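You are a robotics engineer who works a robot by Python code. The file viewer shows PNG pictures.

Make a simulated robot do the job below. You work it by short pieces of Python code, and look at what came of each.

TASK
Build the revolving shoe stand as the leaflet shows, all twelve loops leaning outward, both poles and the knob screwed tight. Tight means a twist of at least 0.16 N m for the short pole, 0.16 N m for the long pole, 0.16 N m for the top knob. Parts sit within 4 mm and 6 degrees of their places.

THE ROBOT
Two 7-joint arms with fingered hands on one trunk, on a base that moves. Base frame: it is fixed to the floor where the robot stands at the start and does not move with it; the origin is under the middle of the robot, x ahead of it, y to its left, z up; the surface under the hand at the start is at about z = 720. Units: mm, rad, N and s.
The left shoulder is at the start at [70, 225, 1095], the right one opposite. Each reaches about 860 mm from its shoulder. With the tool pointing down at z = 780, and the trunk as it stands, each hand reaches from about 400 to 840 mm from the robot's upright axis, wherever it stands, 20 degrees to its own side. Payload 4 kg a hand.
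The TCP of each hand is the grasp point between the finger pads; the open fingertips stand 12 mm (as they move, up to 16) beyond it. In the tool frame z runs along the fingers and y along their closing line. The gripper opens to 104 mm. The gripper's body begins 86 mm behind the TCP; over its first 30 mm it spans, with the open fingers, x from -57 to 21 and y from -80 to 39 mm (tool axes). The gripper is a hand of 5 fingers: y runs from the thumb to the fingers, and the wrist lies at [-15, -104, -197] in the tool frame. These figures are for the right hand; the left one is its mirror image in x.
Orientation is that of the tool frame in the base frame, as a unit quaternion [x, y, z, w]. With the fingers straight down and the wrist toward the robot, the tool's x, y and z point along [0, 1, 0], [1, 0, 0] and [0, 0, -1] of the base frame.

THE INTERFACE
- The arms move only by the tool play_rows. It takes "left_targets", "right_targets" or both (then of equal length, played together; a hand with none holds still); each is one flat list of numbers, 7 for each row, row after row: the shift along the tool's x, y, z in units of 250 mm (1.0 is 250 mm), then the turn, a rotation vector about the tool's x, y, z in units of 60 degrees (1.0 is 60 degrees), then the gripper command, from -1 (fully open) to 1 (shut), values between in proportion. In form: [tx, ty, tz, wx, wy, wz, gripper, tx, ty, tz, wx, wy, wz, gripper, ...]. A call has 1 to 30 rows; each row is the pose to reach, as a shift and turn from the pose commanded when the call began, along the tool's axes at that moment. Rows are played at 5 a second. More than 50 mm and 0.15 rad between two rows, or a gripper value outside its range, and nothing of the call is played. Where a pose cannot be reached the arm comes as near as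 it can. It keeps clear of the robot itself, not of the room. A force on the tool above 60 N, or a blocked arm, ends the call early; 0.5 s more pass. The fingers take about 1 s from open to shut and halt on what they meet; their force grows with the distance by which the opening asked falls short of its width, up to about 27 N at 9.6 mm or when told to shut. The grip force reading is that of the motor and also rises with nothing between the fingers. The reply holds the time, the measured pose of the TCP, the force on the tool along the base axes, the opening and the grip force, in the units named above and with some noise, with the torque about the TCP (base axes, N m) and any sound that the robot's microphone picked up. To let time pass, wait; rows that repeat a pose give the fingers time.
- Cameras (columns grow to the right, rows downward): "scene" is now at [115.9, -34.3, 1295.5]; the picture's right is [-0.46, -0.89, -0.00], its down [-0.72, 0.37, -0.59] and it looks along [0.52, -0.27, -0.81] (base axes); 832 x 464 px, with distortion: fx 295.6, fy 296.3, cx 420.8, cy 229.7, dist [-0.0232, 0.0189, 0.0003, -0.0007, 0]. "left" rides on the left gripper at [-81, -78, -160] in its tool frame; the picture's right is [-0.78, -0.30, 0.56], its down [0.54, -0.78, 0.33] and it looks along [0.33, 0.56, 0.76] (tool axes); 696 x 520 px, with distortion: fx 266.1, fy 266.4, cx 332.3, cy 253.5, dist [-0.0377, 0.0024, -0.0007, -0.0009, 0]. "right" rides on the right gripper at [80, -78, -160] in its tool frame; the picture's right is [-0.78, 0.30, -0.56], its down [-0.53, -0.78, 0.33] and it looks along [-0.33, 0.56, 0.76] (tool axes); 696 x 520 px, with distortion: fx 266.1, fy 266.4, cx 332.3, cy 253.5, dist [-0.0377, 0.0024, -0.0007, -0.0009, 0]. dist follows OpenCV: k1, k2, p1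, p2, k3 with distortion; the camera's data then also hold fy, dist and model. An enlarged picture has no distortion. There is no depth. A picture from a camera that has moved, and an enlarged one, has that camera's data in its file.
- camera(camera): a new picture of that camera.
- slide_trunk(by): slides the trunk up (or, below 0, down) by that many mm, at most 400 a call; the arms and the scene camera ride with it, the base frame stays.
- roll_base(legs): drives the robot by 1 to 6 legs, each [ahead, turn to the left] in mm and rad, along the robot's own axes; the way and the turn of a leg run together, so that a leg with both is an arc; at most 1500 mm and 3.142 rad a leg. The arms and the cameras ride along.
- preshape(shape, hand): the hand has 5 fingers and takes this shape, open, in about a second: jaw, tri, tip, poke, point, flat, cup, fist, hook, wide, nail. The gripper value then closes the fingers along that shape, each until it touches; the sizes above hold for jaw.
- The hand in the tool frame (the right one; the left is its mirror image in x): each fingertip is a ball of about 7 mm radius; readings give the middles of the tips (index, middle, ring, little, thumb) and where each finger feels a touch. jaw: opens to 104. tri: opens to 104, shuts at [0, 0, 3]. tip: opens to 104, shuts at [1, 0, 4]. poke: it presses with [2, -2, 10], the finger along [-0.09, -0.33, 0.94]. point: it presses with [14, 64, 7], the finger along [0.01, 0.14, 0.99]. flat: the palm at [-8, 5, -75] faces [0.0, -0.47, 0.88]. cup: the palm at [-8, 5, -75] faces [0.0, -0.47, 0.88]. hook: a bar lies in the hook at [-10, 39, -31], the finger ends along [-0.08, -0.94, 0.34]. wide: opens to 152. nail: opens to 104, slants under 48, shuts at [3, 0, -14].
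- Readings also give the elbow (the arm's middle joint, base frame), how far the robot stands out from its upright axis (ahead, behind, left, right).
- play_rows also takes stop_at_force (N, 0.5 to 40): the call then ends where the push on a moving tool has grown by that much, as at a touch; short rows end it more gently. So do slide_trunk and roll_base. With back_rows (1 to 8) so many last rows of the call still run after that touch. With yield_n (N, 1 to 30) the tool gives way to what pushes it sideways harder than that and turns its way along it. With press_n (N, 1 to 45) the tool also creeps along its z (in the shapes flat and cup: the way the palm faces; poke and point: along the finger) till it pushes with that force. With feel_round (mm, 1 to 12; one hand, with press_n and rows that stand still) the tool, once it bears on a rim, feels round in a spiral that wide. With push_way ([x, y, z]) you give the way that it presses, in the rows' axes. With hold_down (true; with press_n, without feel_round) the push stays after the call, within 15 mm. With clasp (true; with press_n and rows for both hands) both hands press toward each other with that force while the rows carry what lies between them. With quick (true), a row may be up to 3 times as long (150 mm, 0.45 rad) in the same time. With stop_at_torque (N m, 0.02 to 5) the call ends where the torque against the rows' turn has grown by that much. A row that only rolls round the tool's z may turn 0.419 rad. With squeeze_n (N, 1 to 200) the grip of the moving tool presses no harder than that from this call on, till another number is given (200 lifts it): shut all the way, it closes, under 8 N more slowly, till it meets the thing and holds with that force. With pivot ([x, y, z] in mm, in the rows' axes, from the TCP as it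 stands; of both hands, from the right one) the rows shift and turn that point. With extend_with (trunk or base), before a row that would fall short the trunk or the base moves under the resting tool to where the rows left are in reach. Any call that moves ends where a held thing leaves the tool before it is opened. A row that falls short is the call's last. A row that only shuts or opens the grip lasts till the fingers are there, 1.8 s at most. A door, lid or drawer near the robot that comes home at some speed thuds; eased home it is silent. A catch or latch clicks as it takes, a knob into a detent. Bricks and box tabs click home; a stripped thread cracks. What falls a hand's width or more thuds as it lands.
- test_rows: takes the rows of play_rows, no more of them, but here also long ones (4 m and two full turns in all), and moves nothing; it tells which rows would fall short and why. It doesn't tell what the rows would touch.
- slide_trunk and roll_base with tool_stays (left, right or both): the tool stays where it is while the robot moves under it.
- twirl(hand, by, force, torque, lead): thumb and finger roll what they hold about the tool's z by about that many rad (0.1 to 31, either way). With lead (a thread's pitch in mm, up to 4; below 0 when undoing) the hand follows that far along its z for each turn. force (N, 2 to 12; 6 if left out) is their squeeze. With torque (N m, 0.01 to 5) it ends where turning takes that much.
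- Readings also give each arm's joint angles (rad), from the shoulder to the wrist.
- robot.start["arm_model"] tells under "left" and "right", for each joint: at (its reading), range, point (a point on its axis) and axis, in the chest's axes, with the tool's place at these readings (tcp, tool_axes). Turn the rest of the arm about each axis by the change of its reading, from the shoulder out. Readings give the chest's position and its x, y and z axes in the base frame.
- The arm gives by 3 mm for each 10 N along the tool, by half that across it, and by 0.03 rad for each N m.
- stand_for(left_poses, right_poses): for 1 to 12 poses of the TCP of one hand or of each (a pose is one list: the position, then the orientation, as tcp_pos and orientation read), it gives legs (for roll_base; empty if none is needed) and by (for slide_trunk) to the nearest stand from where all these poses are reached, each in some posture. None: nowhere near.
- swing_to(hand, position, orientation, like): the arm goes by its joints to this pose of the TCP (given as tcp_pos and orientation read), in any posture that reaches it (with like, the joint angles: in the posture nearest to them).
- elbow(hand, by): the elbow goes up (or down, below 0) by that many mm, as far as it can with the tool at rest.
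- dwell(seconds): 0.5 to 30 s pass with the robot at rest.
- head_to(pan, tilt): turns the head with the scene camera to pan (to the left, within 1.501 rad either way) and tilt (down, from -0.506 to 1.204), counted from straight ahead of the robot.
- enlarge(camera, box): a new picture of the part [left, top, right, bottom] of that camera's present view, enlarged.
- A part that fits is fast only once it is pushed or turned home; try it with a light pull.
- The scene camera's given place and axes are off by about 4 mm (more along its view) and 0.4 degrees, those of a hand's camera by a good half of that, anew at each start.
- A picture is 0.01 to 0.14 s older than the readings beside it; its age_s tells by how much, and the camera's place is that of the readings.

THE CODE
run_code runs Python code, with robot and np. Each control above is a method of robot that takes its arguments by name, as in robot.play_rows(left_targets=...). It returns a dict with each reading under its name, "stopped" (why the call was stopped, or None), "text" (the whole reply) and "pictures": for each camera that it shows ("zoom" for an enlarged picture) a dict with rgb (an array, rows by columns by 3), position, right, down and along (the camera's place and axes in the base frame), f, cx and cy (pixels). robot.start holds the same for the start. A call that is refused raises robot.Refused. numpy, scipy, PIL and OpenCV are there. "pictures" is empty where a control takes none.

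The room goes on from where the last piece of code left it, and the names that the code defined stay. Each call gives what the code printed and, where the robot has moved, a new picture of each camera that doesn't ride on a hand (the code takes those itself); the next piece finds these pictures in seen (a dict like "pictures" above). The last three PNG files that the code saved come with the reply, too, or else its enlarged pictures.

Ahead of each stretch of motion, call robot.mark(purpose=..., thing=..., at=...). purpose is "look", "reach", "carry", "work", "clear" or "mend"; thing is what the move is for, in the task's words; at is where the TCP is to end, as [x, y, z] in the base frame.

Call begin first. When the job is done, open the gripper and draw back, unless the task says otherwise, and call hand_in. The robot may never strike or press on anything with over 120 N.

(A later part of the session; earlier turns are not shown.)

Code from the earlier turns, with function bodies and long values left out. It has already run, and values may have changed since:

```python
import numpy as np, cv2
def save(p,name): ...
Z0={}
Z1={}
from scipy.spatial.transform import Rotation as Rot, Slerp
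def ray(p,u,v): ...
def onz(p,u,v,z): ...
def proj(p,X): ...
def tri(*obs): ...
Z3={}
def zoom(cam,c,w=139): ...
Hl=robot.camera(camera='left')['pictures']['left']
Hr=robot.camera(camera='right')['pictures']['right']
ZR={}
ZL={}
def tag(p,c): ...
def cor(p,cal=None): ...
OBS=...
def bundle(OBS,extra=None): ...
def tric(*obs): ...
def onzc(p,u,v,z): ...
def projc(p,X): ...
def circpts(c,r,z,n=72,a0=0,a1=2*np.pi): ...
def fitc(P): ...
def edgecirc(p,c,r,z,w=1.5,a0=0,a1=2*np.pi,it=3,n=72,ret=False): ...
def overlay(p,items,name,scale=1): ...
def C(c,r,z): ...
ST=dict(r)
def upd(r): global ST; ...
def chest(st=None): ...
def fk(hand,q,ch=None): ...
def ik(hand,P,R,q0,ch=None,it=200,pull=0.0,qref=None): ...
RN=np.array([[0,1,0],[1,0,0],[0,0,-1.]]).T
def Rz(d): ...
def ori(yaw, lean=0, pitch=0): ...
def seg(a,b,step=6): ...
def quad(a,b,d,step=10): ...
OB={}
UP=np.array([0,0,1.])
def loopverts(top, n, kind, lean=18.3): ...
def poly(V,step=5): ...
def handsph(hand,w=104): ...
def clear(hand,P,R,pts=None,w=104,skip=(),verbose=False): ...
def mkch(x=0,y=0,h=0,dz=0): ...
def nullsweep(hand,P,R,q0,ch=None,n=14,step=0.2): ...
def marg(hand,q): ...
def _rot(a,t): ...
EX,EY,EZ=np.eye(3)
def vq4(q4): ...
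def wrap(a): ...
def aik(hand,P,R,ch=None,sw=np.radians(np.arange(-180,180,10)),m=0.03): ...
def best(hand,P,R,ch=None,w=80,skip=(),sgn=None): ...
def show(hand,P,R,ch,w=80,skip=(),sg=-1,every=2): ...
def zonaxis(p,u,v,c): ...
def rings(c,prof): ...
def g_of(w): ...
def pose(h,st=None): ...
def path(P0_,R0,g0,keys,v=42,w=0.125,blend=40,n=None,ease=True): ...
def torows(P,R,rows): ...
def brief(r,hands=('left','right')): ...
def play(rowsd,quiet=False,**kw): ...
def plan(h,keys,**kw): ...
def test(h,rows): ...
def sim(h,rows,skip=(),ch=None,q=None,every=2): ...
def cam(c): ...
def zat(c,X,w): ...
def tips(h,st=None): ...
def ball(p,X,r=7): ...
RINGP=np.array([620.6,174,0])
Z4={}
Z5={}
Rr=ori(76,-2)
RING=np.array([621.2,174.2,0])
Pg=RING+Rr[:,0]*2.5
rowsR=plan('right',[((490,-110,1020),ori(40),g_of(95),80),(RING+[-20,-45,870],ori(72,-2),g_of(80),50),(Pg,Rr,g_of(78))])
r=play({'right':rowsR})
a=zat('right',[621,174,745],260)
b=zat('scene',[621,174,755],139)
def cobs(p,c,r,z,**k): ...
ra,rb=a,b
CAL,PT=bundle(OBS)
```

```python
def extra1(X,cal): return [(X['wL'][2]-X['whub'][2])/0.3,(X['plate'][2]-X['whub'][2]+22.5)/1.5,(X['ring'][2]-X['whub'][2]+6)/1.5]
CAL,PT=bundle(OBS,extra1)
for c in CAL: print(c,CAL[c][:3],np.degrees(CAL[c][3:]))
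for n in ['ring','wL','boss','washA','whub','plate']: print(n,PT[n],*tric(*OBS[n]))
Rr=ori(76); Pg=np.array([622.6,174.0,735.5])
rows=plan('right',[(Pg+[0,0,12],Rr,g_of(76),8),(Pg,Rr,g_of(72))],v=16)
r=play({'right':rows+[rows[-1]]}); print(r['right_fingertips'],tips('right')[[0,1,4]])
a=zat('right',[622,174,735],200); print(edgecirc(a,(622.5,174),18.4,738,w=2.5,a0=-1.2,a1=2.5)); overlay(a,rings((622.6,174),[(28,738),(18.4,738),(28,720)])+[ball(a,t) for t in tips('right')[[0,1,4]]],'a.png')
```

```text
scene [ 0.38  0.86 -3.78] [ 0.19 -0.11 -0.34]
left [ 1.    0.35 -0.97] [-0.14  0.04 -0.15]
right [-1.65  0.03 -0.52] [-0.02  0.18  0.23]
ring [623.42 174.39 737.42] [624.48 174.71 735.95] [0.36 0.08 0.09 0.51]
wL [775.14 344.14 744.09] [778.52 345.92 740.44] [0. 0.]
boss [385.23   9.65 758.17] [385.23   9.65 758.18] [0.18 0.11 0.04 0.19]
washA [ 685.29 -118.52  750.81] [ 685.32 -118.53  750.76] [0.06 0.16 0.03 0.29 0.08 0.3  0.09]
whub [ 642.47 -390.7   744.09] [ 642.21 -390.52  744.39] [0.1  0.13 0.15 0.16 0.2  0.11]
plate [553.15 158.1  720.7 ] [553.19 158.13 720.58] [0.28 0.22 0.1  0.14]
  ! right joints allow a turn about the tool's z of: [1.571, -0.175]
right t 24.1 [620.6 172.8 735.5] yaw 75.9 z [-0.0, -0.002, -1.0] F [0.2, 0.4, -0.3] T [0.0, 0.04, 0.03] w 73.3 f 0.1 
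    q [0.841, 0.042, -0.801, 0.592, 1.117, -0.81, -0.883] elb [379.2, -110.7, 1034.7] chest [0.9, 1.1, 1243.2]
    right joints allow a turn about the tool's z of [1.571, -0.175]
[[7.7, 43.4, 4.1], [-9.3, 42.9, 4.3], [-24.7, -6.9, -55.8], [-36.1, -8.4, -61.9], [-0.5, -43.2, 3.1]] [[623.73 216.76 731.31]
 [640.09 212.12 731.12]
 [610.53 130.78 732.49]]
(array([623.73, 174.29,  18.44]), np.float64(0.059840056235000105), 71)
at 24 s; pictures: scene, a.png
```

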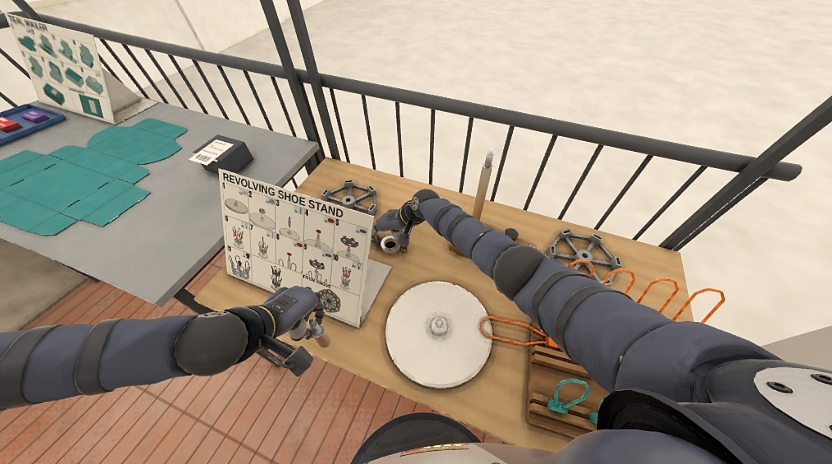

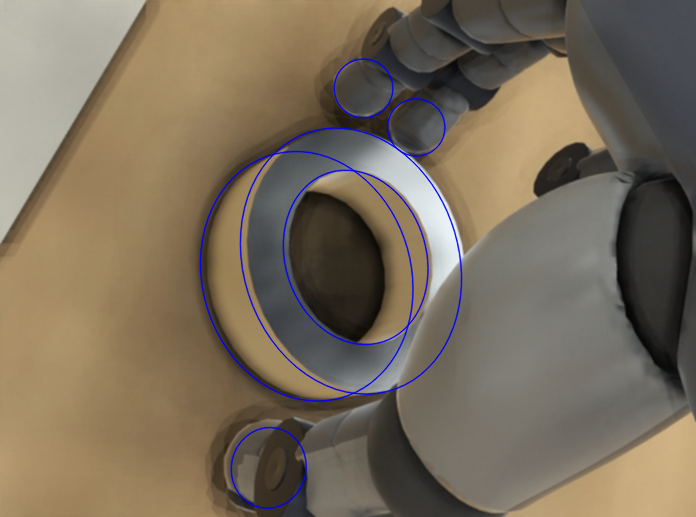

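```python
Pg=np.array([623.5,174.2,734.8])
r=play({'right':[(Pg,Rr,g_of(66)),(Pg,Rr,g_of(62)),(Pg,Rr,1.0),(Pg,Rr,1.0)]}); print(r['right_fingertips'],tips('right')[[0,1,4]])
a=zat('right',[622,174,735],200); x=edgecirc(a,(623.5,174),18.4,738,w=2.5,a0=-1.2,a1=2.5); print(x); overlay(a,rings(x[0],[(28,738),(18.4,738),(28,720)])+[ball(a,t) for t in tips('right')[[0,1,4]]],'a.png')
```

```text
! right joints allow a turn about the tool's z of: [1.571, -0.175]
right t 26.3 [625.1 173.7 735.1] yaw 75.9 z [-0.0, -0.004, -1.0] F [0.0, 0.6, 0.1] T [0.02, 0.0, 0.03] w 42.5 f 27.3 
    q [0.857, 0.026, -0.792, 0.548, 1.131, -0.805, -0.913] elb [376.8, -109.3, 1038.1] chest [1.0, 1.1, 1243.2]
    right_mean force [0.09, 0.11, 0.03]
    right_touch [[9.3, 25.1, 3.1], [-5.5, 25.1, 2.7], None, None, [0.2, -26.7, 2.9]]
    right joints allow a turn about the tool's z of [1.571, -0.175]
[[9.2, 29.5, 3.3], [-8.7, 29.5, 3.5], [-25.6, -7.0, -59.8], [-35.7, -8.3, -65.7], [-0.9, -30.8, 3.0]] [[623.38 204.54 731.68]
 [640.74 200.17 731.49]
 [618.45 143.6  732.22]]
(array([622.19, 172.95,  18.55]), np.float64(0.05561052246881992), 72)
at 26 s; pictures: scene, a.png
```

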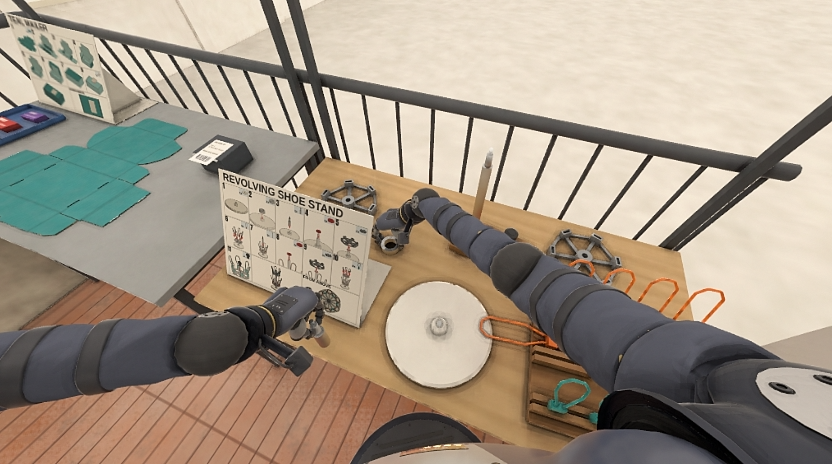

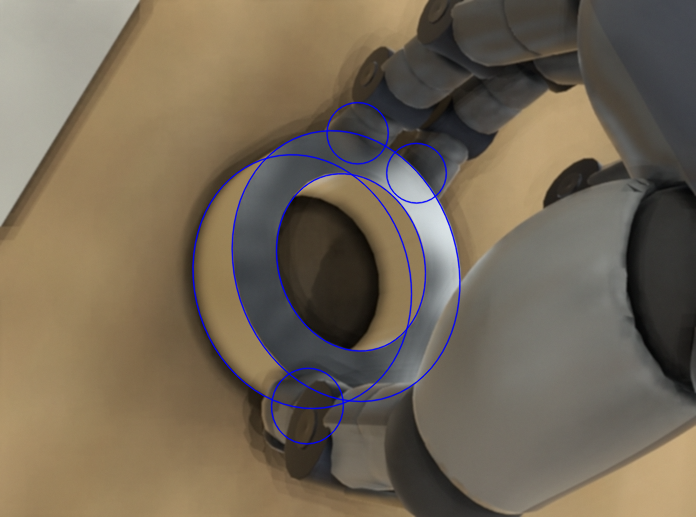

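```python
BOSS=np.array([385.0,9.7,0]); offR=np.array([2.0,-1.0,0])
Rb=ori(70); Pb=BOSS-Rb@offR; Pb[2]=780
rows=plan('right',[((622,168,775),ori(76),1,25),((540,80,815),ori(74),1,60),(Pb+[0,0,35],Rb,1,22),(Pb,Rb,1)],v=38)
sim('right',rows); test('right',rows)
```

```text
0 [624. 172. 746.] e0 [ 0.84  0.07 -0.81  0.65  1.1  -0.84 -0.84] [ 382. -119. 1033.] [(49, 'leaflet', 'cam'), (109, 'longpole', 'wrist')]
2 [603. 148. 784.] e0 [ 0.76  0.24 -0.84  1.04  1.02 -0.94 -0.6 ] [ 378. -179. 1017.] [(54, 'leaflet', 'cam'), (101, 'O1', 'upper')]
4 [558. 101. 805.] e0 [ 0.62  0.43 -0.82  1.43  0.96 -1.01 -0.4 ] [ 356. -251. 1003.] [(46, 'O5', 'upper'), (78, 'O1', 'fore')]
6 [503.  64. 814.] e0 [ 0.48  0.58 -0.8   1.73  0.88 -1.03 -0.24] [ 326. -306.  998.] [(25, 'O5', 'upper'), (76, 'T2', 'upper')]
8 [441.  34. 815.] e0 [ 0.32  0.69 -0.79  1.97  0.76 -1.03 -0.08] [ 290. -350.  997.] [(42, 'O5', 'fore'), (55, 'stud', 'thumb')]
10 [389.  11. 808.] e0 [ 0.16  0.76 -0.78  2.13  0.63 -0.99  0.02] [ 255. -382. 1001.] [(17, 'stud', 'thumb'), (63, 'T3', 'upper')]
12 [387.  10. 780.] e0 [ 0.13  0.75 -0.8   2.06  0.6  -0.92 -0.01] [ 247. -380.  995.] [(-5, 'stud', 'thumb'), (57, 'T3', 'upper')]
every row is in reach
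right fingertips at the last pose, as now bent (base frame): [[389.0, 38.0, 776.0], [406.0, 32.0, 777.0], [408.0, -8.0, 839.0], [418.0, -13.0, 845.0], [377.0, -22.0, 777.0]]
at 26 s; pictures: scene
```

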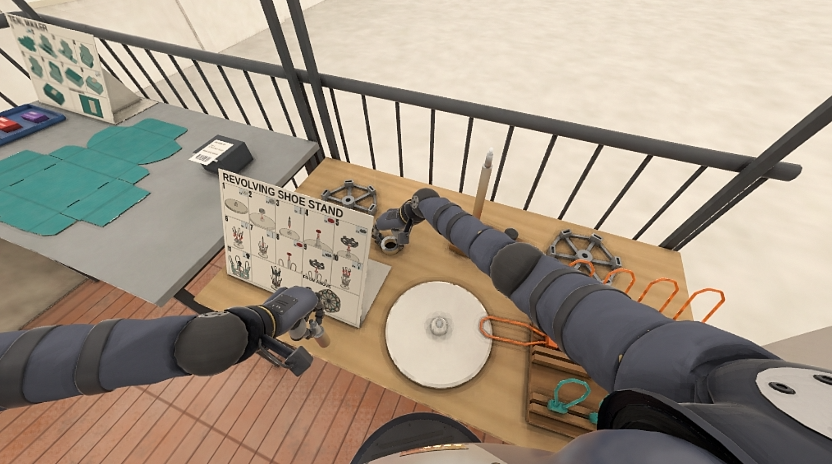

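```python
robot.mark(purpose='carry',thing='white ring',at=[385,10,753])
r=play({'right':rows+[rows[-1]]})
P,R=pose('right'); c=P+R@np.array([2,-1,-3.0]); print('ring top pred',c)
a=zat('right',P,200); overlay(a,rings(c,[(28,c[2]),(18.4,c[2]),(28,c[2]-18)])+rings(BOSS,[(18,758),(18,738),(5,775)]),'a.png')
b=zat('scene',P-[0,0,10],80); overlay(b,rings(c,[(28,c[2]),(18.4,c[2]),(28,c[2]-18)])+rings(BOSS,[(18,758),(18,738),(5,775)]),'b.png'); save(b,'c.png')
```

```text
! right joints allow a turn about the tool's z of: [1.745, -4.014]
right t 29.5 [388.2   6.7 782.2] yaw 70.3 z [-0.001, 0.004, -1.0] F [-0.2, -0.4, -0.6] T [0.02, 0.0, 0.0] w 39.5 f 27.1 
    q [0.129, 0.756, -0.794, 2.065, 0.618, -0.915, -0.019] elb [247.9, -384.5, 995.9] chest [0.8, -0.9, 1241.4]
    right_touch [[9.2, 24.8, 3.5], [-6.1, 25.0, 4.1], None, None, [1.1, -26.1, 2.9]]
    right joints allow a turn about the tool's z of [1.745, -4.014]
ring top pred [385.98   6.42 785.2 ]
at 30 s; pictures: scene, a.png, b.png, c.png
```

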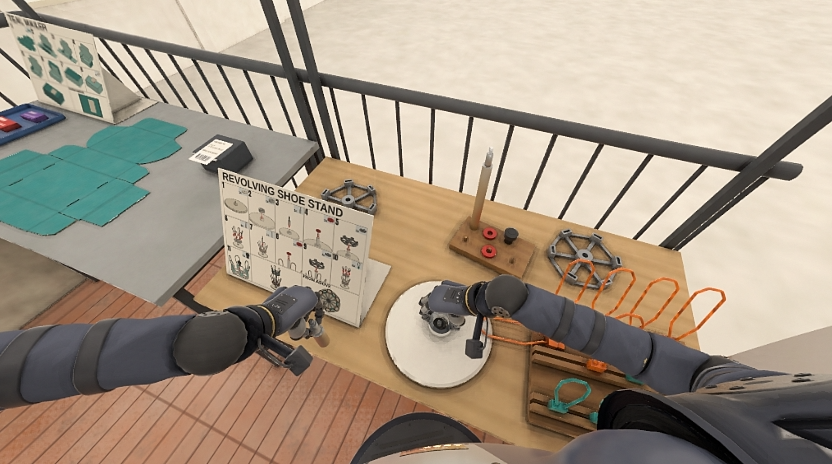

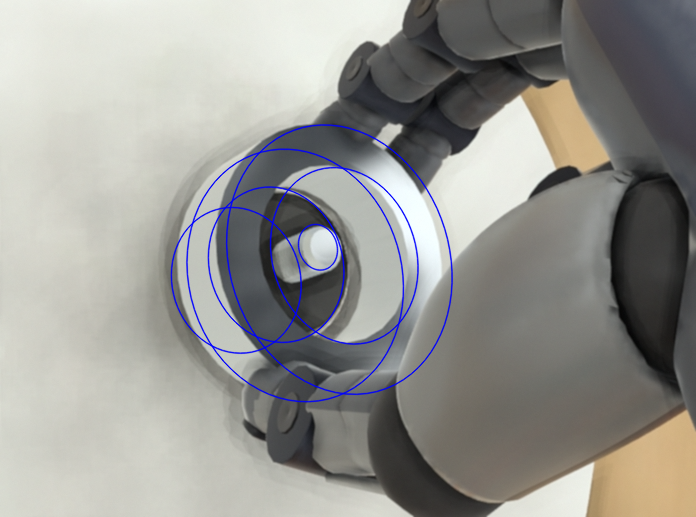

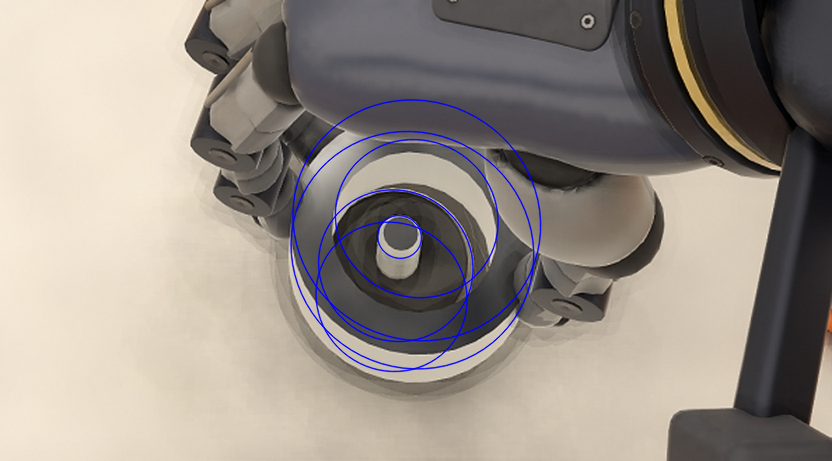

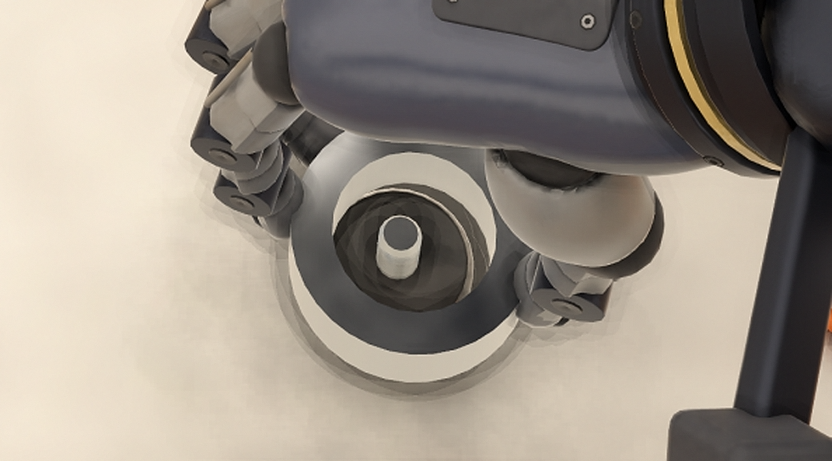

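```python
c0=onzc(b,415,231,785)[:2]; print(c0)
o1=cobs(b,c0,18.5,785,w=1.5); o2=cobs(a,c0+[0,0],18.5,785,w=2.5,a0=0.5,a1=4.5); print('top',*tric(o1,o2))
print('outer top',edgecirc(b,c0,28,785,w=1.5,a0=2,a1=4.3),'outer bot',edgecirc(b,c0,28,767,w=1.5,a0=2,a1=4.3),'inner bot',edgecirc(b,c0,18.5,767,w=1.2,a0=-1.3,a1=0.9))
o1=cobs(b,BOSS[:2],4.1,775.5,w=1); o2=cobs(a,BOSS[:2],4.1,775.5,w=1,a0=-1,a1=2); print('stud',*tric(o1,o2))
print(edgecirc(b,BOSS[:2],18,758,w=1,a0=-2,a1=0.3))
X=tric(cobs(b,c0,18.5,785,w=1.5),cobs(a,c0+[0,0],18.5,785,w=2.5,a0=0.5,a1=4.5))[0]
overlay(a,rings(X,[(28,X[2]),(18.5,X[2]),(28,X[2]-18),(18.5,X[2]-18)]),'a.png');overlay(b,rings(X,[(28,X[2]),(18.5,X[2]),(28,X[2]-18),(18.5,X[2]-18)]),'b.png')
```

```text
[382.75   6.42]
   scene [382.86   6.69  18.44] 0.04 71
   right [383.48   6.47  18.32] 0.05 72
top [383.01   6.53 785.27] [0.3 0.3]
outer top (array([382.78,   6.69,  27.77]), np.float64(0.034376089083014705), 71) outer bot (array([382.9 ,   6.75,  27.9 ]), np.float64(0.042220663039403306), 72) inner bot (array([383.35,   6.38,  17.82]), np.float64(0.0729709204514073), 69)
   scene [385.89   9.5    4.18] 0.11 70
   right [385.91   9.46   4.84] 0.05 72
stud [385.94   9.49 775.42] [0.02 0.02]
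(array([385.12,   9.04,  17.57]), np.float64(0.13790200515932938), 70)
   scene [382.86   6.69  18.44] 0.04 71
   right [383.48   6.47  18.32] 0.05 72
at 30 s; pictures: a.png, b.png
```

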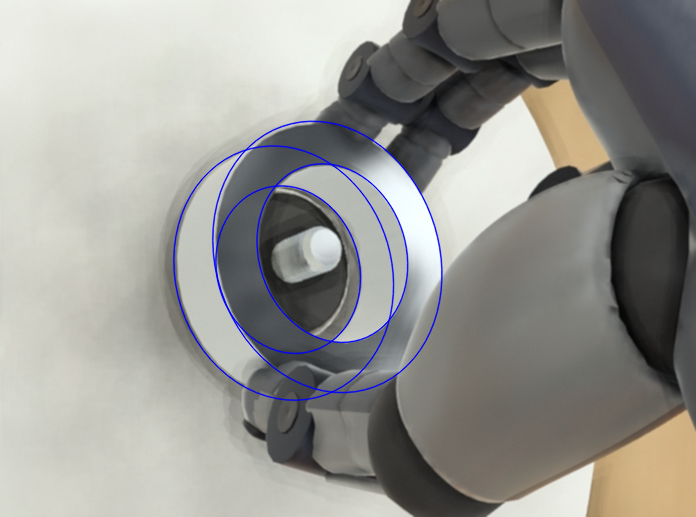

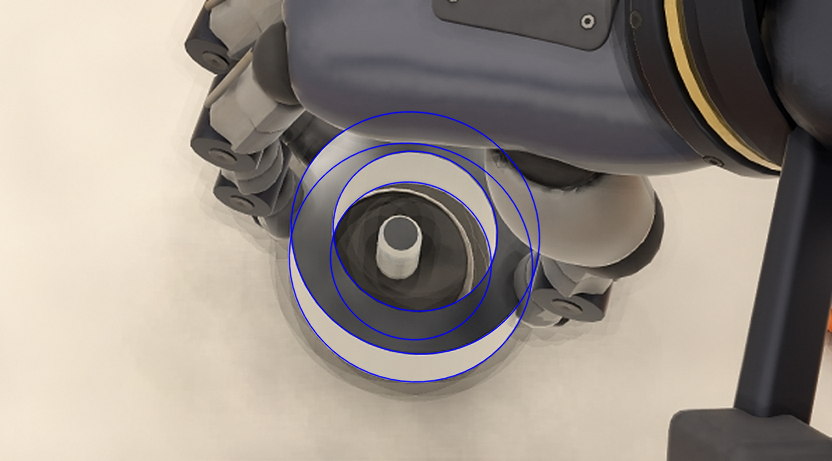

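```python
BOSS=np.array([385.3,9.65,0])
P,R=pose('right'); Pn=P+[2.4,2.95,-7]
r=play({'right':[(P+[1.6,2,-3],R,1),(Pn,R,1),(Pn,R,1)]})
P,R=pose('right'); zt=P[2]+3.05
b=zat('scene',P-[0,0,10],80); x=edgecirc(b,BOSS[:2],18.5,zt,w=2.5); print(x,edgecirc(b,BOSS[:2],4.1,775.5,w=1)); overlay(b,rings(x[0],[(28,zt),(18.5,zt),(28,zt-18),(18.5,zt-18)]),'b.png')
```

```text
! right joints allow a turn about the tool's z of: [1.745, -4.014]
right t 30.3 [388.9  10.  773.8] yaw 70.3 z [-0.001, 0.004, -1.0] F [-0.4, -0.3, 0.0] T [-0.03, -0.07, -0.01] w 39.1 f 27.0 
    q [0.136, 0.738, -0.803, 2.035, 0.614, -0.904, -0.03] elb [250.4, -378.5, 991.7] chest [0.9, -1.0, 1241.4]
    right_touch [[8.8, 25.1, 4.3], [-6.1, 25.1, 3.8], None, None, [1.1, -25.3, 3.7]]
    right joints allow a turn about the tool's z of [1.745, -4.014]
(array([385.93,  10.5 ,  18.42]), np.float64(0.05410828016942659), 72) (array([385.86,   9.5 ,   4.2 ]), np.float64(0.09112888650657425), 69)
at 30 s; pictures: scene, b.png
```

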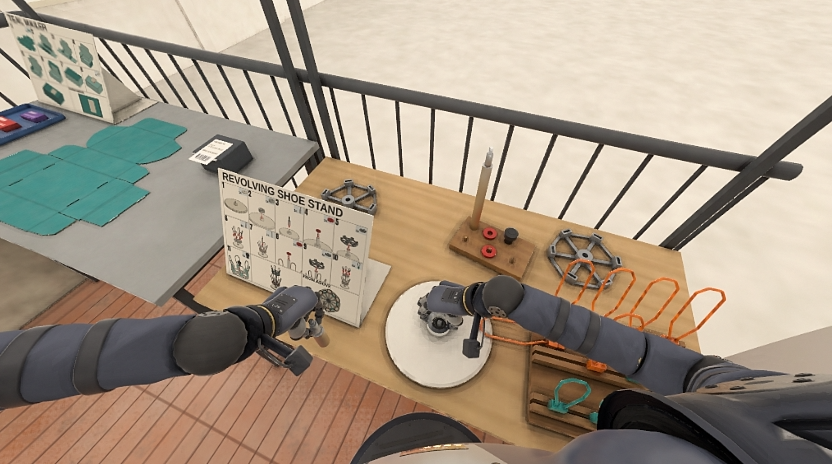

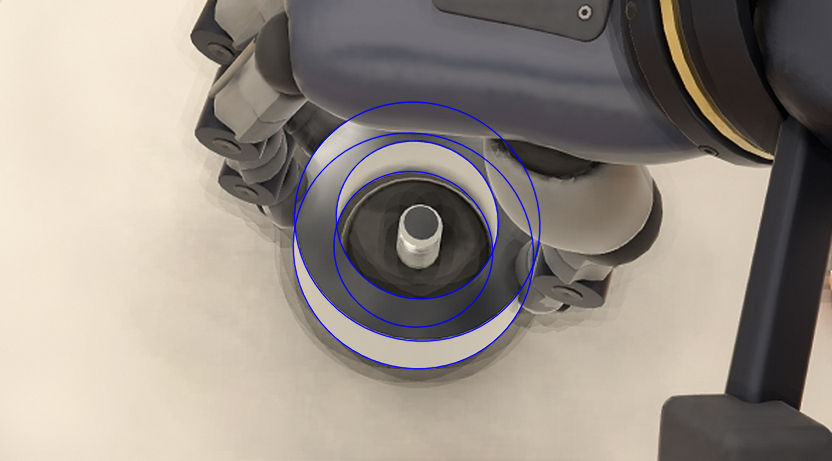

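```python
P,R=pose('right'); d=np.array([-0.3,-0.9,0])
rows=[(P+d+[0,0,-z],R,1) for z in(1,3,6,10,14,18,21,23,25)]
r=play({'right':rows},stop_at_force=5)
P,R=pose('right'); zt=P[2]+3.05
b=zat('scene',P-[0,0,10],80); x=edgecirc(b,BOSS[:2],18.5,zt,w=1.5); print(x); overlay(b,rings(x[0],[(28,zt),(18.5,zt),(28,zt-18)]),'b.png')
```

```text
STOPPED: stopped in row 8 (right hand): the force on the tool changed by as much as was asked; the commanded pose now lies on the row's line, as far along as the tool got
  ! right joints allow a turn about the tool's z of: [1.745, -4.014]
  ! stopped in row 8 (right hand): the force on the tool changed by as much as was asked; the commanded pose now lies on the row's line, as far along as the tool got
right t 32.4 [390.6   9.6 754.3] yaw 70.3 z [-0.001, 0.004, -1.0] F [0.9, 1.1, 0.2] T [0.0, 0.0, -0.03] w 39.0 f 27.1 
    q [0.122, 0.726, -0.815, 1.983, 0.606, -0.855, -0.052] elb [243.5, -376.8, 988.4] chest [0.7, -0.8, 1241.4]
    right_touch [[8.6, 25.3, 4.1], [-6.3, 25.0, 4.4], None, None, [1.5, -25.4, 3.0]]
    right joints allow a turn about the tool's z of [1.745, -4.014]
(array([385.64,   9.43,  17.98]), np.float64(0.0938967455978208), 69)
at 32 s; pictures: scene, b.png
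```

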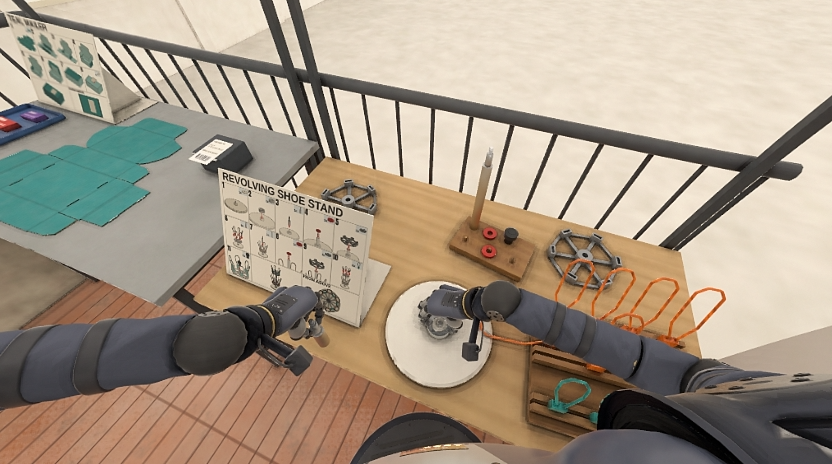

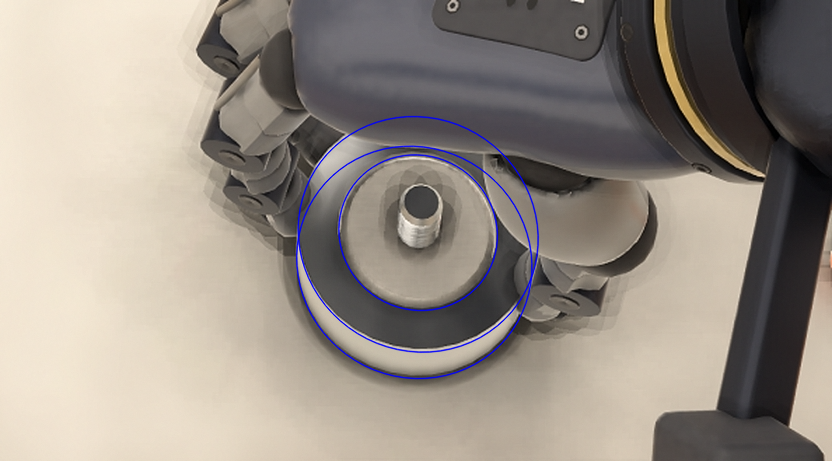

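```python
def camoff(p,P,R):
    return R.T@(np.array(p['position'])-P), (R.T@np.stack([p['right'],p['down'],p['along']],1)).T.round(4).tolist()
print(camoff(Hr,np.array([310.1,-410.1,925.1]),RN))
print(camoff(ra,np.array([619.5,178.3,772.0]),ori(76.1,-1.85)))
print(camoff(a,np.array([388.2,6.7,782.2]),ori(70.3)))
p=cam('right'); print(camoff(p,*pose('right')))
print(camoff(cam('left'),*pose('left'))); print(camoff(Hl,np.array([577.4,-65.8,950.2]),RN))
for h in('left','right'): print(fk(h,ST[h+'_joint angles'])[0],ST[h+'_tcp_pos'])
```

```text
(array([  80.4,  -79.5, -158.4]), [[-0.7766, 0.2965, -0.5558], [-0.5351, -0.7762, 0.3335], [-0.3325, 0.5565, 0.7614]])
(array([  80.86,  -79.47, -158.29]), [[-0.7759, 0.294, -0.5581], [-0.5339, -0.7774, 0.3327], [-0.336, 0.5562, 0.7601]])
(array([  81.05,  -79.79, -157.6 ]), [[-0.777, 0.2946, -0.5563], [-0.5344, -0.7756, 0.3357], [-0.3326, 0.5582, 0.7601]])
(array([  81.93,  -80.33, -160.57]), [[-0.775, 0.2962, -0.5584], [-0.5355, -0.7771, 0.3309], [-0.3359, 0.5553, 0.7608]])
(array([ -80.31,  -78.47, -158.36]), [[-0.7761, -0.2957, 0.557], [0.5351, -0.776, 0.3338], [0.3335, 0.5571, 0.7605]])
(array([ -82.6,  -78. , -160.6]), [[-0.7764, -0.2957, 0.5565], [0.5344, -0.777, 0.3327], [0.3339, 0.5558, 0.7613]])
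[306.11 252.38 884.68] [305.4, 252.3, 886.4]
[390.28   8.72 754.88] [390.6, 9.6, 754.3]
at 32 s; pictures: none, as the robot has not moved
```

```python
def orth(A):
    u,s,vt=np.linalg.svd(A); return u@vt
CR={'right':orth(np.array([[-0.7761,0.2955,-0.557],[-0.5347,-0.7766,0.3332],[-0.334,0.5565,0.7607]]).T),
    'left':orth(np.array([[-0.7761,-0.2955,0.557],[0.5347,-0.7766,0.3332],[0.334,0.5565,0.7607]]).T)}
CO={'right':np.array([80.2,-78.3,-159.8]),'left':np.array([-81,-78,-159.8])}
def posefrom(p,h):
    R=orth(np.stack([p['right'],p['down'],p['along']],1))@CR[h].T
    return np.array(p['position'])-R@CO[h],R
def rpose(h,st=None):
    st=st or ST; return np.array(st[h+'_tcp_pos'],float),Rot.from_quat(st[h+'_orientation']).as_matrix()
def pose(h,st=None):
    return posefrom(robot.camera(camera=h)['pictures'][h],h)
for h in('left','right'): print(pose(h)[0],rpose(h)[0],np.degrees(Rot.from_matrix(pose(h)[1].T@rpose(h)[1]).as_rotvec()))
def circ3(c,ax,r,n=72):
    ax=ax/np.linalg.norm(ax); a=np.cross(ax,EY); a/=np.linalg.norm(a); b=np.cross(ax,a); t=np.linspace(0,2*np.pi,n+1)
    return c+r*(np.cos(t)[:,None]*a+np.sin(t)[:,None]*b)
def polemodel(bot,ax,L=59):
    return [circ3(bot+ax*h,ax,r) for r,h in[(12,0),(12,L),(8,L),(8,L+35),(5,L+35),(5,L+50.5)]]
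P,R=pose('left'); bot=P+R@[0,0,88.5]
pa=zat('left',P+R@[0,0,35],160); pb=zat('scene',P+R@[0,0,35],100)
overlay(pa,polemodel(bot,-R[:,2]),'a.png'); overlay(pb,polemodel(bot,-R[:,2]),'b.png')
```

```text
[305.2  252.95 884.98] [305.4 252.3 886.4] [ 0.03  0.02 -0.04]
[388.56   7.92 755.14] [390.6   9.6 754.3] [-0.08  0.13 -0.01]
at 32 s; pictures: a.png, b.png
```

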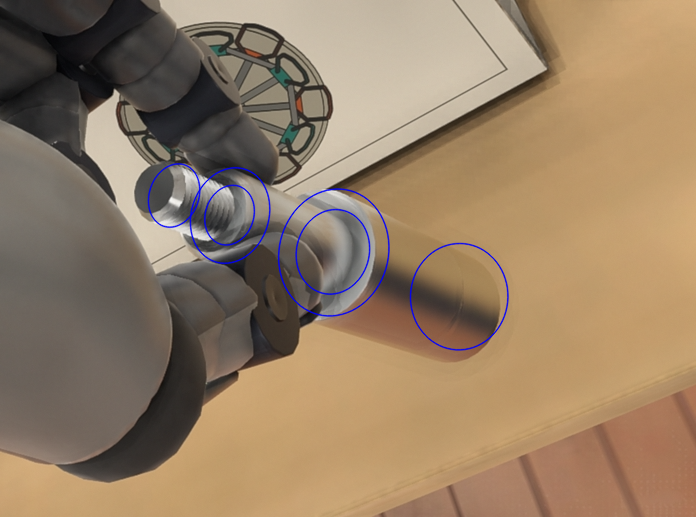

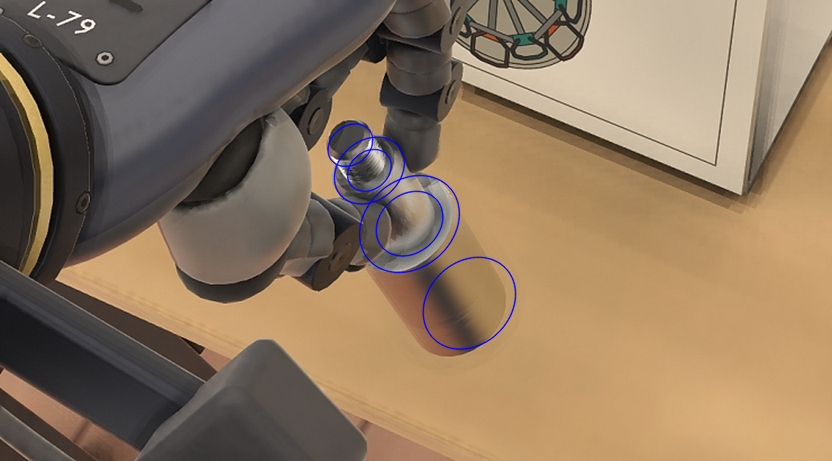

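```python
top,e1=tric((pa,157,188),(pb,348,137)); bo,e2=tric((pa,453,308),(pb,460,310))
print(top,e1,bo,e2,np.linalg.norm(top-bo)); print(R.T@(top-P),R.T@(bo-P))
ax=(top-bo)/np.linalg.norm(top-bo); bo=top-ax*109.5
overlay(pa,polemodel(bo,ax),'a.png'); overlay(pb,polemodel(bo,ax),'b.png')
```

```text
[305.61 252.71 909.79] [0.3 0.3] [303.44 255.47 795.36] [0.51 0.51] 114.48726995173698
[ -0.16   0.39 -24.82] [ 2.14 -2.06 89.62]
at 32 s; pictures: a.png, b.png
```

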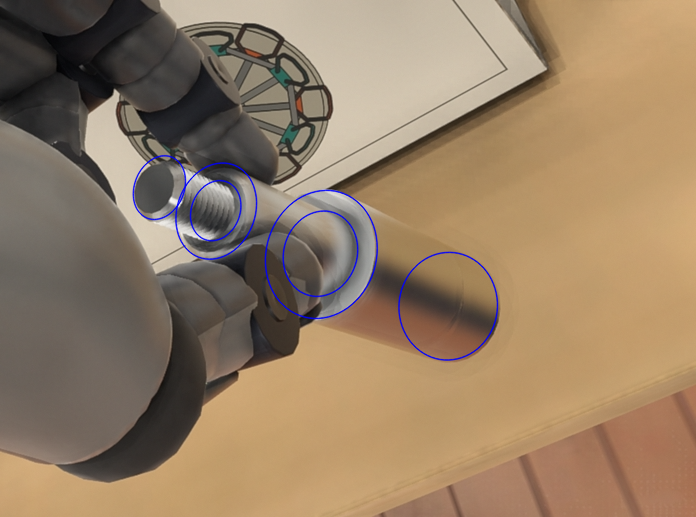

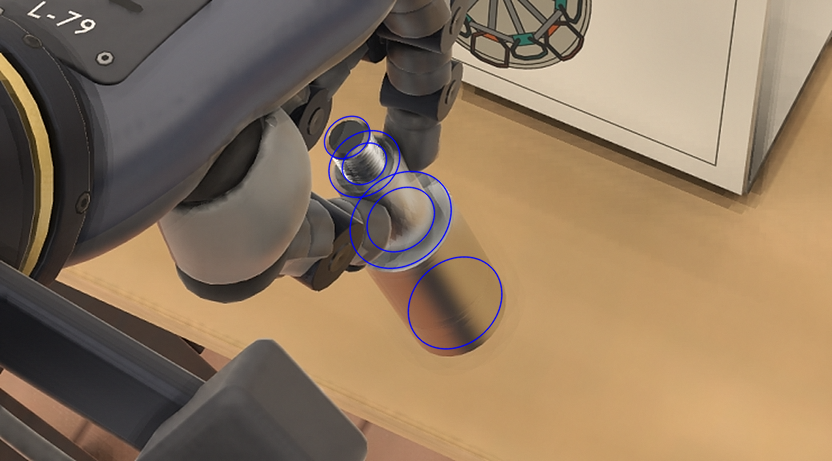

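```python
OB['knob']=np.vstack([circpts((668,-174),18,z,16) for z in(760,775,788)])
WB=np.array([618.6,-113.9,0])
PR,RR=pose('right')
rowsR=path(PR,RR,1,[(PR,RR,g_of(68),0)],n=2,ease=False)+path(PR,RR,g_of(68),[(PR+[0,0,60],RR,None,30),((520,-60,835),ori(80),g_of(62),60),(WB+[0,0,815],ori(85),g_of(58),20),(WB+[0,0,782],ori(85),g_of(56))],v=38)
q=sim('right',rowsR+path(*rowsR[-1],[(WB+[0,0,753],None,None)]),skip=('stud',))
for yaw in(-10,-45,-75):
    rowsL=plan('left',[((370,100,900),ori(yaw*0.6-5),1,60),(BOSS+[0,0,895],ori(yaw),1,15),(BOSS+[0,0,870],ori(yaw),1)])
    print(yaw); sim('left',rowsL,every=4)
```

```text
0 [389.   8. 755.] e0 [ 0.12  0.73 -0.82  1.99  0.6  -0.86 -0.05] [ 243. -378.  989.] [(48, 'T1', 'fore'), (50, 'T2', 'fore')]
2 [389.   8. 767.] e0 [ 0.13  0.74 -0.81  2.02  0.61 -0.89 -0.03] [ 245. -380.  992.] [(54, 'T3', 'upper'), (55, 'T1', 'fore')]
4 [402.   1. 815.] e0 [ 0.2   0.8  -0.77  2.12  0.72 -0.98 -0.03] [ 264. -390. 1009.] [(59, 'O5', 'fore'), (72, 'T3', 'upper')]
6 [465. -32. 827.] e0 [ 0.34  0.89 -0.75  1.96  1.05 -0.93 -0.31] [ 295. -403. 1041.] [(55, 'O5', 'fore'), (86, 'O1', 'fore')]
8 [529. -65. 830.] e0 [ 0.46  0.91 -0.74  1.73  1.34 -0.97 -0.65] [ 317. -399. 1056.] [(61, 'O1', 'fore'), (61, 'O5', 'fore')]
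10 [ 593. -100.  820.] e0 [ 0.57  0.84 -0.73  1.42  1.51 -1.06 -0.98] [ 340. -377. 1057.] [(47, 'longpole', 'body'), (51, 'O1', 'fore')]
12 [ 619. -114.  792.] e0 [ 0.62  0.77 -0.73  1.21  1.55 -1.09 -1.16] [ 351. -355. 1050.] [(23, 'longpole', 'finger'), (27, 'knob', 'thumb')]
14 [ 619. -114.  753.] e0 [ 0.6   0.71 -0.73  1.09  1.56 -1.05 -1.26] [ 351. -339. 1036.] [(7, 'O1', 'fore'), (23, 'longpole', 'finger')]
-10
0 [310. 242. 886.] e0 [ 1.37  0.98 -2.05  2.4  -2.81  0.98 -1.82] [  99.  546. 1194.] [(118, 'leaflet', 'finger'), (247, 'stud', 'finger')]
4 [361. 118. 898.] e0 [ 1.33  0.48 -1.9   2.25 -2.68  1.28 -1.64] [ 232.  454. 1164.] [(77, 'leaflet', 'finger'), (146, 'stud', 'finger')]
8 [385.  10. 881.] e0 [ 1.25  0.11 -1.86  1.99 -2.65  1.39 -1.56] [ 288.  348. 1132.] [(90, 'stud', 'thumb'), (130, 'leaflet', 'finger')]
9 [385.  10. 870.] e0 [ 1.23  0.11 -1.87  1.97 -2.67  1.37 -1.56] [ 287.  348. 1127.] [(79, 'stud', 'thumb'), (130, 'leaflet', 'finger')]
-45
0 [310. 242. 886.] e0 [ 1.38  0.99 -2.06  2.4  -2.8   0.95 -1.85] [  97.  547. 1196.] [(117, 'leaflet', 'finger'), (247, 'stud', 'finger')]
4 [361. 118. 898.] e0 [ 1.43  0.55 -1.98  2.22 -2.6   0.95 -1.92] [ 223.  472. 1194.] [(71, 'leaflet', 'finger'), (145, 'stud', 'finger')]
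8 [385.  10. 881.] e0 [ 1.43  0.21 -1.98  1.96 -2.47  0.81 -2.09] [ 288.  383. 1187.] [(90, 'stud', 'thumb'), (139, 'leaflet', 'body')]
9 [385.  10. 870.] e0 [ 1.4   0.21 -1.99  1.94 -2.5   0.8  -2.08] [ 287.  382. 1179.] [(79, 'stud', 'thumb'), (137, 'leaflet', 'body')]
-75
0 [309. 244. 886.] e0 [ 1.39  1.   -2.07  2.4  -2.79  0.93 -1.87] [  94.  548. 1197.] [(118, 'leaflet', 'finger'), (249, 'stud', 'finger')]
4 [353. 141. 896.] e0 [ 1.52  0.64 -2.07  2.22 -2.53  0.73 -2.13] [ 203.  493. 1218.] [(68, 'leaflet', 'finger'), (161, 'stud', 'finger')]
8 [381.  37. 897.] e0 [ 1.72  0.19 -2.22  1.93 -2.07  0.33 -2.56] [ 292.  381. 1279.] [(108, 'stud', 'finger'), (119, 'leaflet', 'body')]
11 [385.  10. 870.] e0 [ 1.76  0.   -2.35  1.79 -1.87  0.13 -2.75] [ 313.  323. 1289.] [(79, 'stud', 'thumb'), (117, 'leaflet', 'wrist')]
at 32 s; pictures: none, as the robot has not moved
```

```python
p=cam('right'); print(projc(p,[[305,253,795],[305,253,905]])); save(p,'a.png')
```

```text
[[ 277.5    -3.98]
 [ 356.55 -196.52]]
at 32 s; pictures: a.png
```

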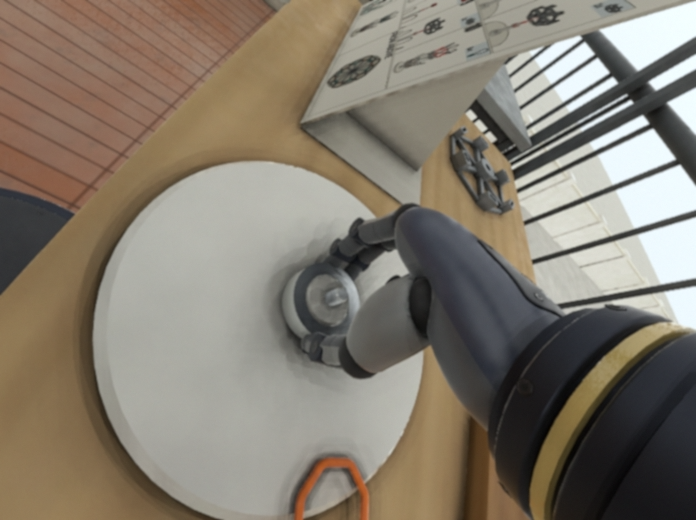

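```python
robot.mark(purpose='clear',thing='white ring',at=[388,8,800])
PR,RR=pose('right')
r=play({'right':[(PR,RR,g_of(70))]},quiet=True)
PR,RR=pose('right')
rowsR=path(PR,RR,g_of(70),[(PR+[0,0,70],RR,None,35),((520,-60,860),ori(80),g_of(62),60),(WB+[0,0,830],ori(85),g_of(58),25),(WB+[0,0,785],ori(85),g_of(56))],v=38)
footT=np.array([2.1,-2.2,88.0]); topT=np.array([-0.1,0.3,-23.0])
def alignto(R,axT,axW):
    a=R@(axT/np.linalg.norm(axT)); v=np.cross(a,axW); return Rot.from_rotvec(v/np.linalg.norm(v)*np.arccos(a@axW)).as_matrix()@R
Rl=alignto(ori(-10),footT-topT,-UP); Pl=BOSS+[0.3,0,782]-Rl@footT
PL,RL=pose('left')
rowsL=[(PL,RL,1)]*5+path(PL,RL,1,[((360,110,905),ori(-11),1,60),(Pl+[0,0,28],Rl,1,15),(Pl,Rl,1)],v=36)
robot.mark(purpose='carry',thing='short pole',at=Pl.round().tolist())
r=play({'left':rowsL,'right':rowsR})
P,R=pose('left'); print(P,Pl)
pa=zat('left',P+R@[0,0,70],140)
overlay(pa,polemodel(P+R@footT,R@(topT-footT)/111,60)+rings(BOSS,[(5,775),(18,758),(28,757)]),'a.png'); save(pa,'b.png')
```

```text
! left joints allow a turn about the tool's z of: [1.222, -5.585]
  ! right joints allow a turn about the tool's z of: [4.189, -1.222]
left t 37.6 [385.97  11.23 869.24] yaw -9.8 z [0.022, -0.02, -1.0] F [0.1, 0.1, -1.3] T [0.02, 0.02, 0.03] w 14.3 f 27.4 
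    q [1.227, 0.126, -1.88, 1.986, -2.712, 1.365, -1.538] elb [286.5, 348.9, 1125.3] chest [-0.3, -1.1, 1239.2]
    left_touch [[-0.3, 7.3, 3.1], None, None, None, [-0.2, -7.0, 2.2]]
    left joints allow a turn about the tool's z of [1.222, -5.585]
right t 37.6 [ 620.08 -113.63  783.33] yaw 84.9 z [0.004, -0.003, -1.0] F [0.1, -0.6, 0.1] T [0.03, 0.01, 0.03] w 55.8 f 0.0 
    q [0.597, 0.747, -0.689, 1.194, 1.52, -1.1, -1.171] elb [349.7, -350.1, 1040.9] chest [-0.3, -1.1, 1239.2]
    right joints allow a turn about the tool's z of [4.189, -1.222]
[385.97  11.23 869.24] [385.75   9.26 870.05]
at 38 s; pictures: scene, a.png, b.png
```

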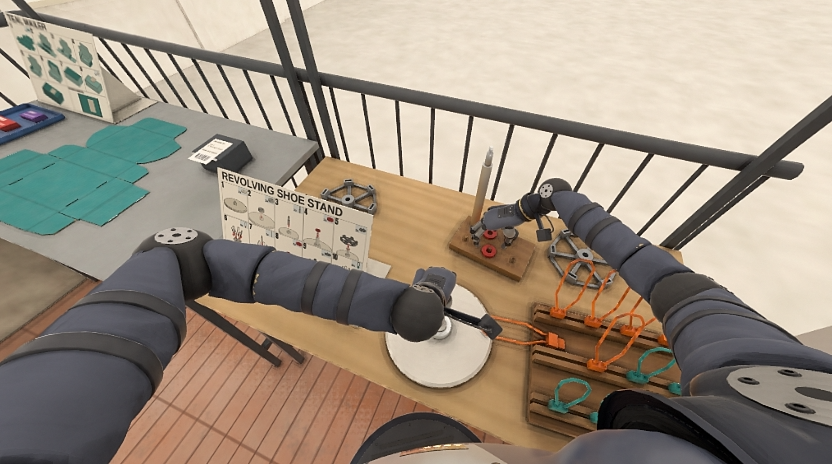

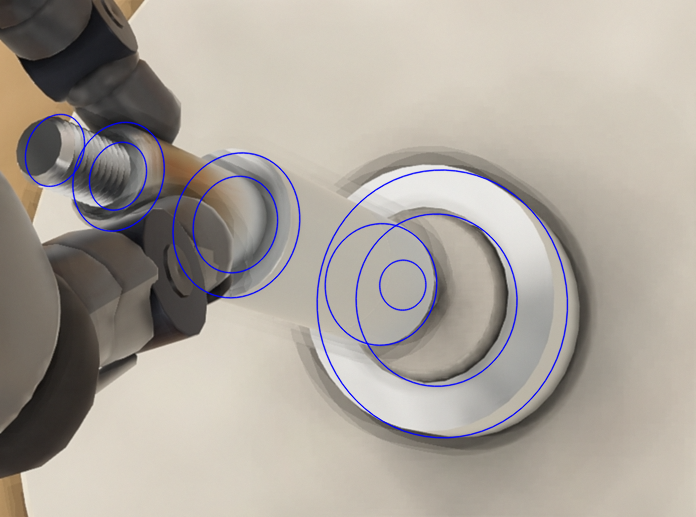

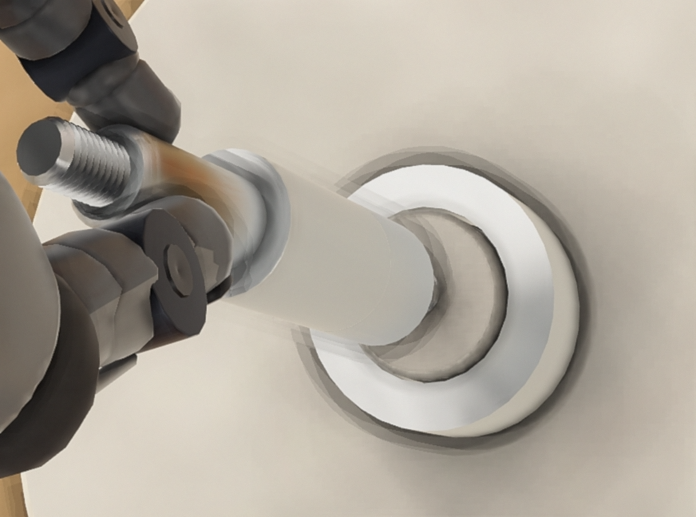

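```python
for z in(757,760,763):
    c0=onzc(pa,428,296,z)[:2]
    print(z,edgecirc(pa,c0,18.4,z,w=1.2,a0=-1.2,a1=2.2),edgecirc(pa,c0,27.9,z,w=1.2,a0=-0.8,a1=3.0),edgecirc(pa,c0,27.9,z,w=1.2,a0=2.5,a1=5.0))
for z in(778,781,784): print('foot',z,edgecirc(pa,onzc(pa,378,284,z)[:2],12,z,w=1.2,a0=0,a1=3.0))
pb=zat('scene',[385,10,770],80); overlay(pb,polemodel(P+R@footT,R@(topT-footT)/111,60)+rings(BOSS,[(18.4,758),(28,758),(28,740)]),'a.png')
pf=cam('left'); save(pf,'b.png')
print(cor(pa)['position'])
```

```text
757 (array([387.55,  10.9 ,  18.65]), np.float64(0.13693256657663433), 66) (array([387.6 ,  10.92,  28.22]), np.float64(0.14959174603040282), 60) (array([388.14,  11.37,  28.37]), np.float64(0.07838402510042997), 71)
760 (array([386.66,  10.3 ,  18.4 ]), np.float64(0.10709881175151459), 64) (array([386.78,  10.42,  27.8 ]), np.float64(0.06027916129836797), 66) (array([387.05,  10.63,  28.03]), np.float64(0.0612815951397252), 67)
763 (array([385.63,   9.65,  18.19]), np.float64(0.08102411238267848), 63) (array([385.72,   9.72,  27.51]), np.float64(0.06150172899841877), 67) (array([379.69,   5.79,  25.58]), np.float64(0.03037919113377363), 72)
foot 778 (array([387.3 ,  13.93,  11.62]), np.float64(0.16752708769610614), 62)
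foot 781 (array([386.2 ,  13.14,  11.51]), np.float64(0.1667575356308122), 62)
foot 784 (array([385.08,  12.65,  11.28]), np.float64(0.18813114266612452), 65)
[ 290.55  -52.81 1028.35]
at 38 s; pictures: a.png, b.png
```

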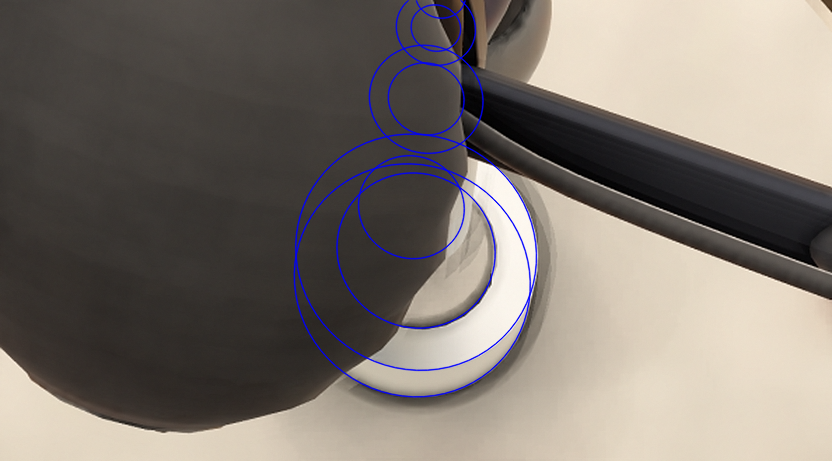

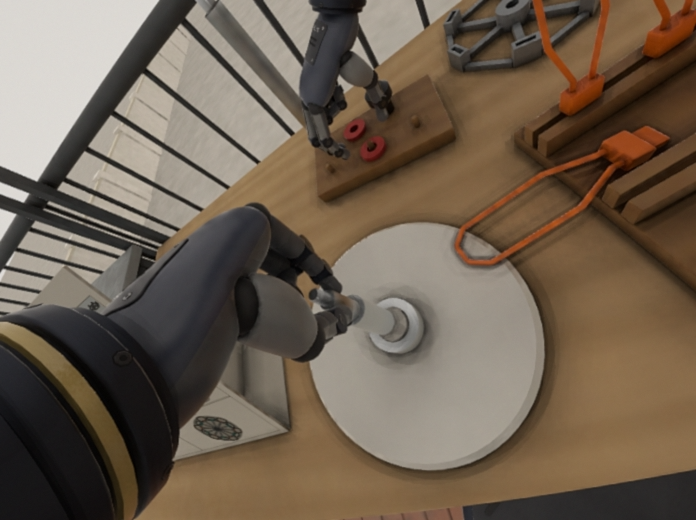

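```python
P,R=pose('left'); d=np.array([1.8,-0.6,0])
rows=[(P+d+[0,0,-z],R,1) for z in(2,4,6,8,10,12,14,16,18,20,22,24)]
r=play({'left':rows},stop_at_force=4)
P,R=pose('left'); print(P)
pa=zat('left',P+R@[0,0,70],140); save(pa,'a.png')
print(edgecirc(pa,(386.9,10.5),27.9,759.5,w=1.2,a0=-0.8,a1=3.0))
```

```text
STOPPED: stopped in row 6 (left hand): the force on the tool changed by as much as was asked; the commanded pose now lies on the row's line, as far along as the tool got
  ! left joints allow a turn about the tool's z of: [1.222, -1.92]
  ! stopped in row 6 (left hand): the force on the tool changed by as much as was asked; the commanded pose now lies on the row's line, as far along as the tool got
left t 39.3 [387.87   8.13 862.7 ] yaw -9.9 z [0.02, -0.022, -1.0] F [0.1, -0.6, 0.8] T [-0.04, 0.0, 0.0] w 14.3 f 26.7 
    q [1.22, 0.119, -1.885, 1.963, -2.717, 1.349, -1.539] elb [281.4, 349.7, 1118.2] chest [-0.4, -0.8, 1239.1]
    left_touch [[-0.6, 7.6, 2.3], None, None, None, [0.1, -6.1, 1.8]]
    left joints allow a turn about the tool's z of [1.222, -1.92]
[387.87   8.13 862.7 ]
(array([387.22,  10.93,  27.33]), np.float64(0.20103376360957625), 51)
at 39 s; pictures: scene, a.png
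```

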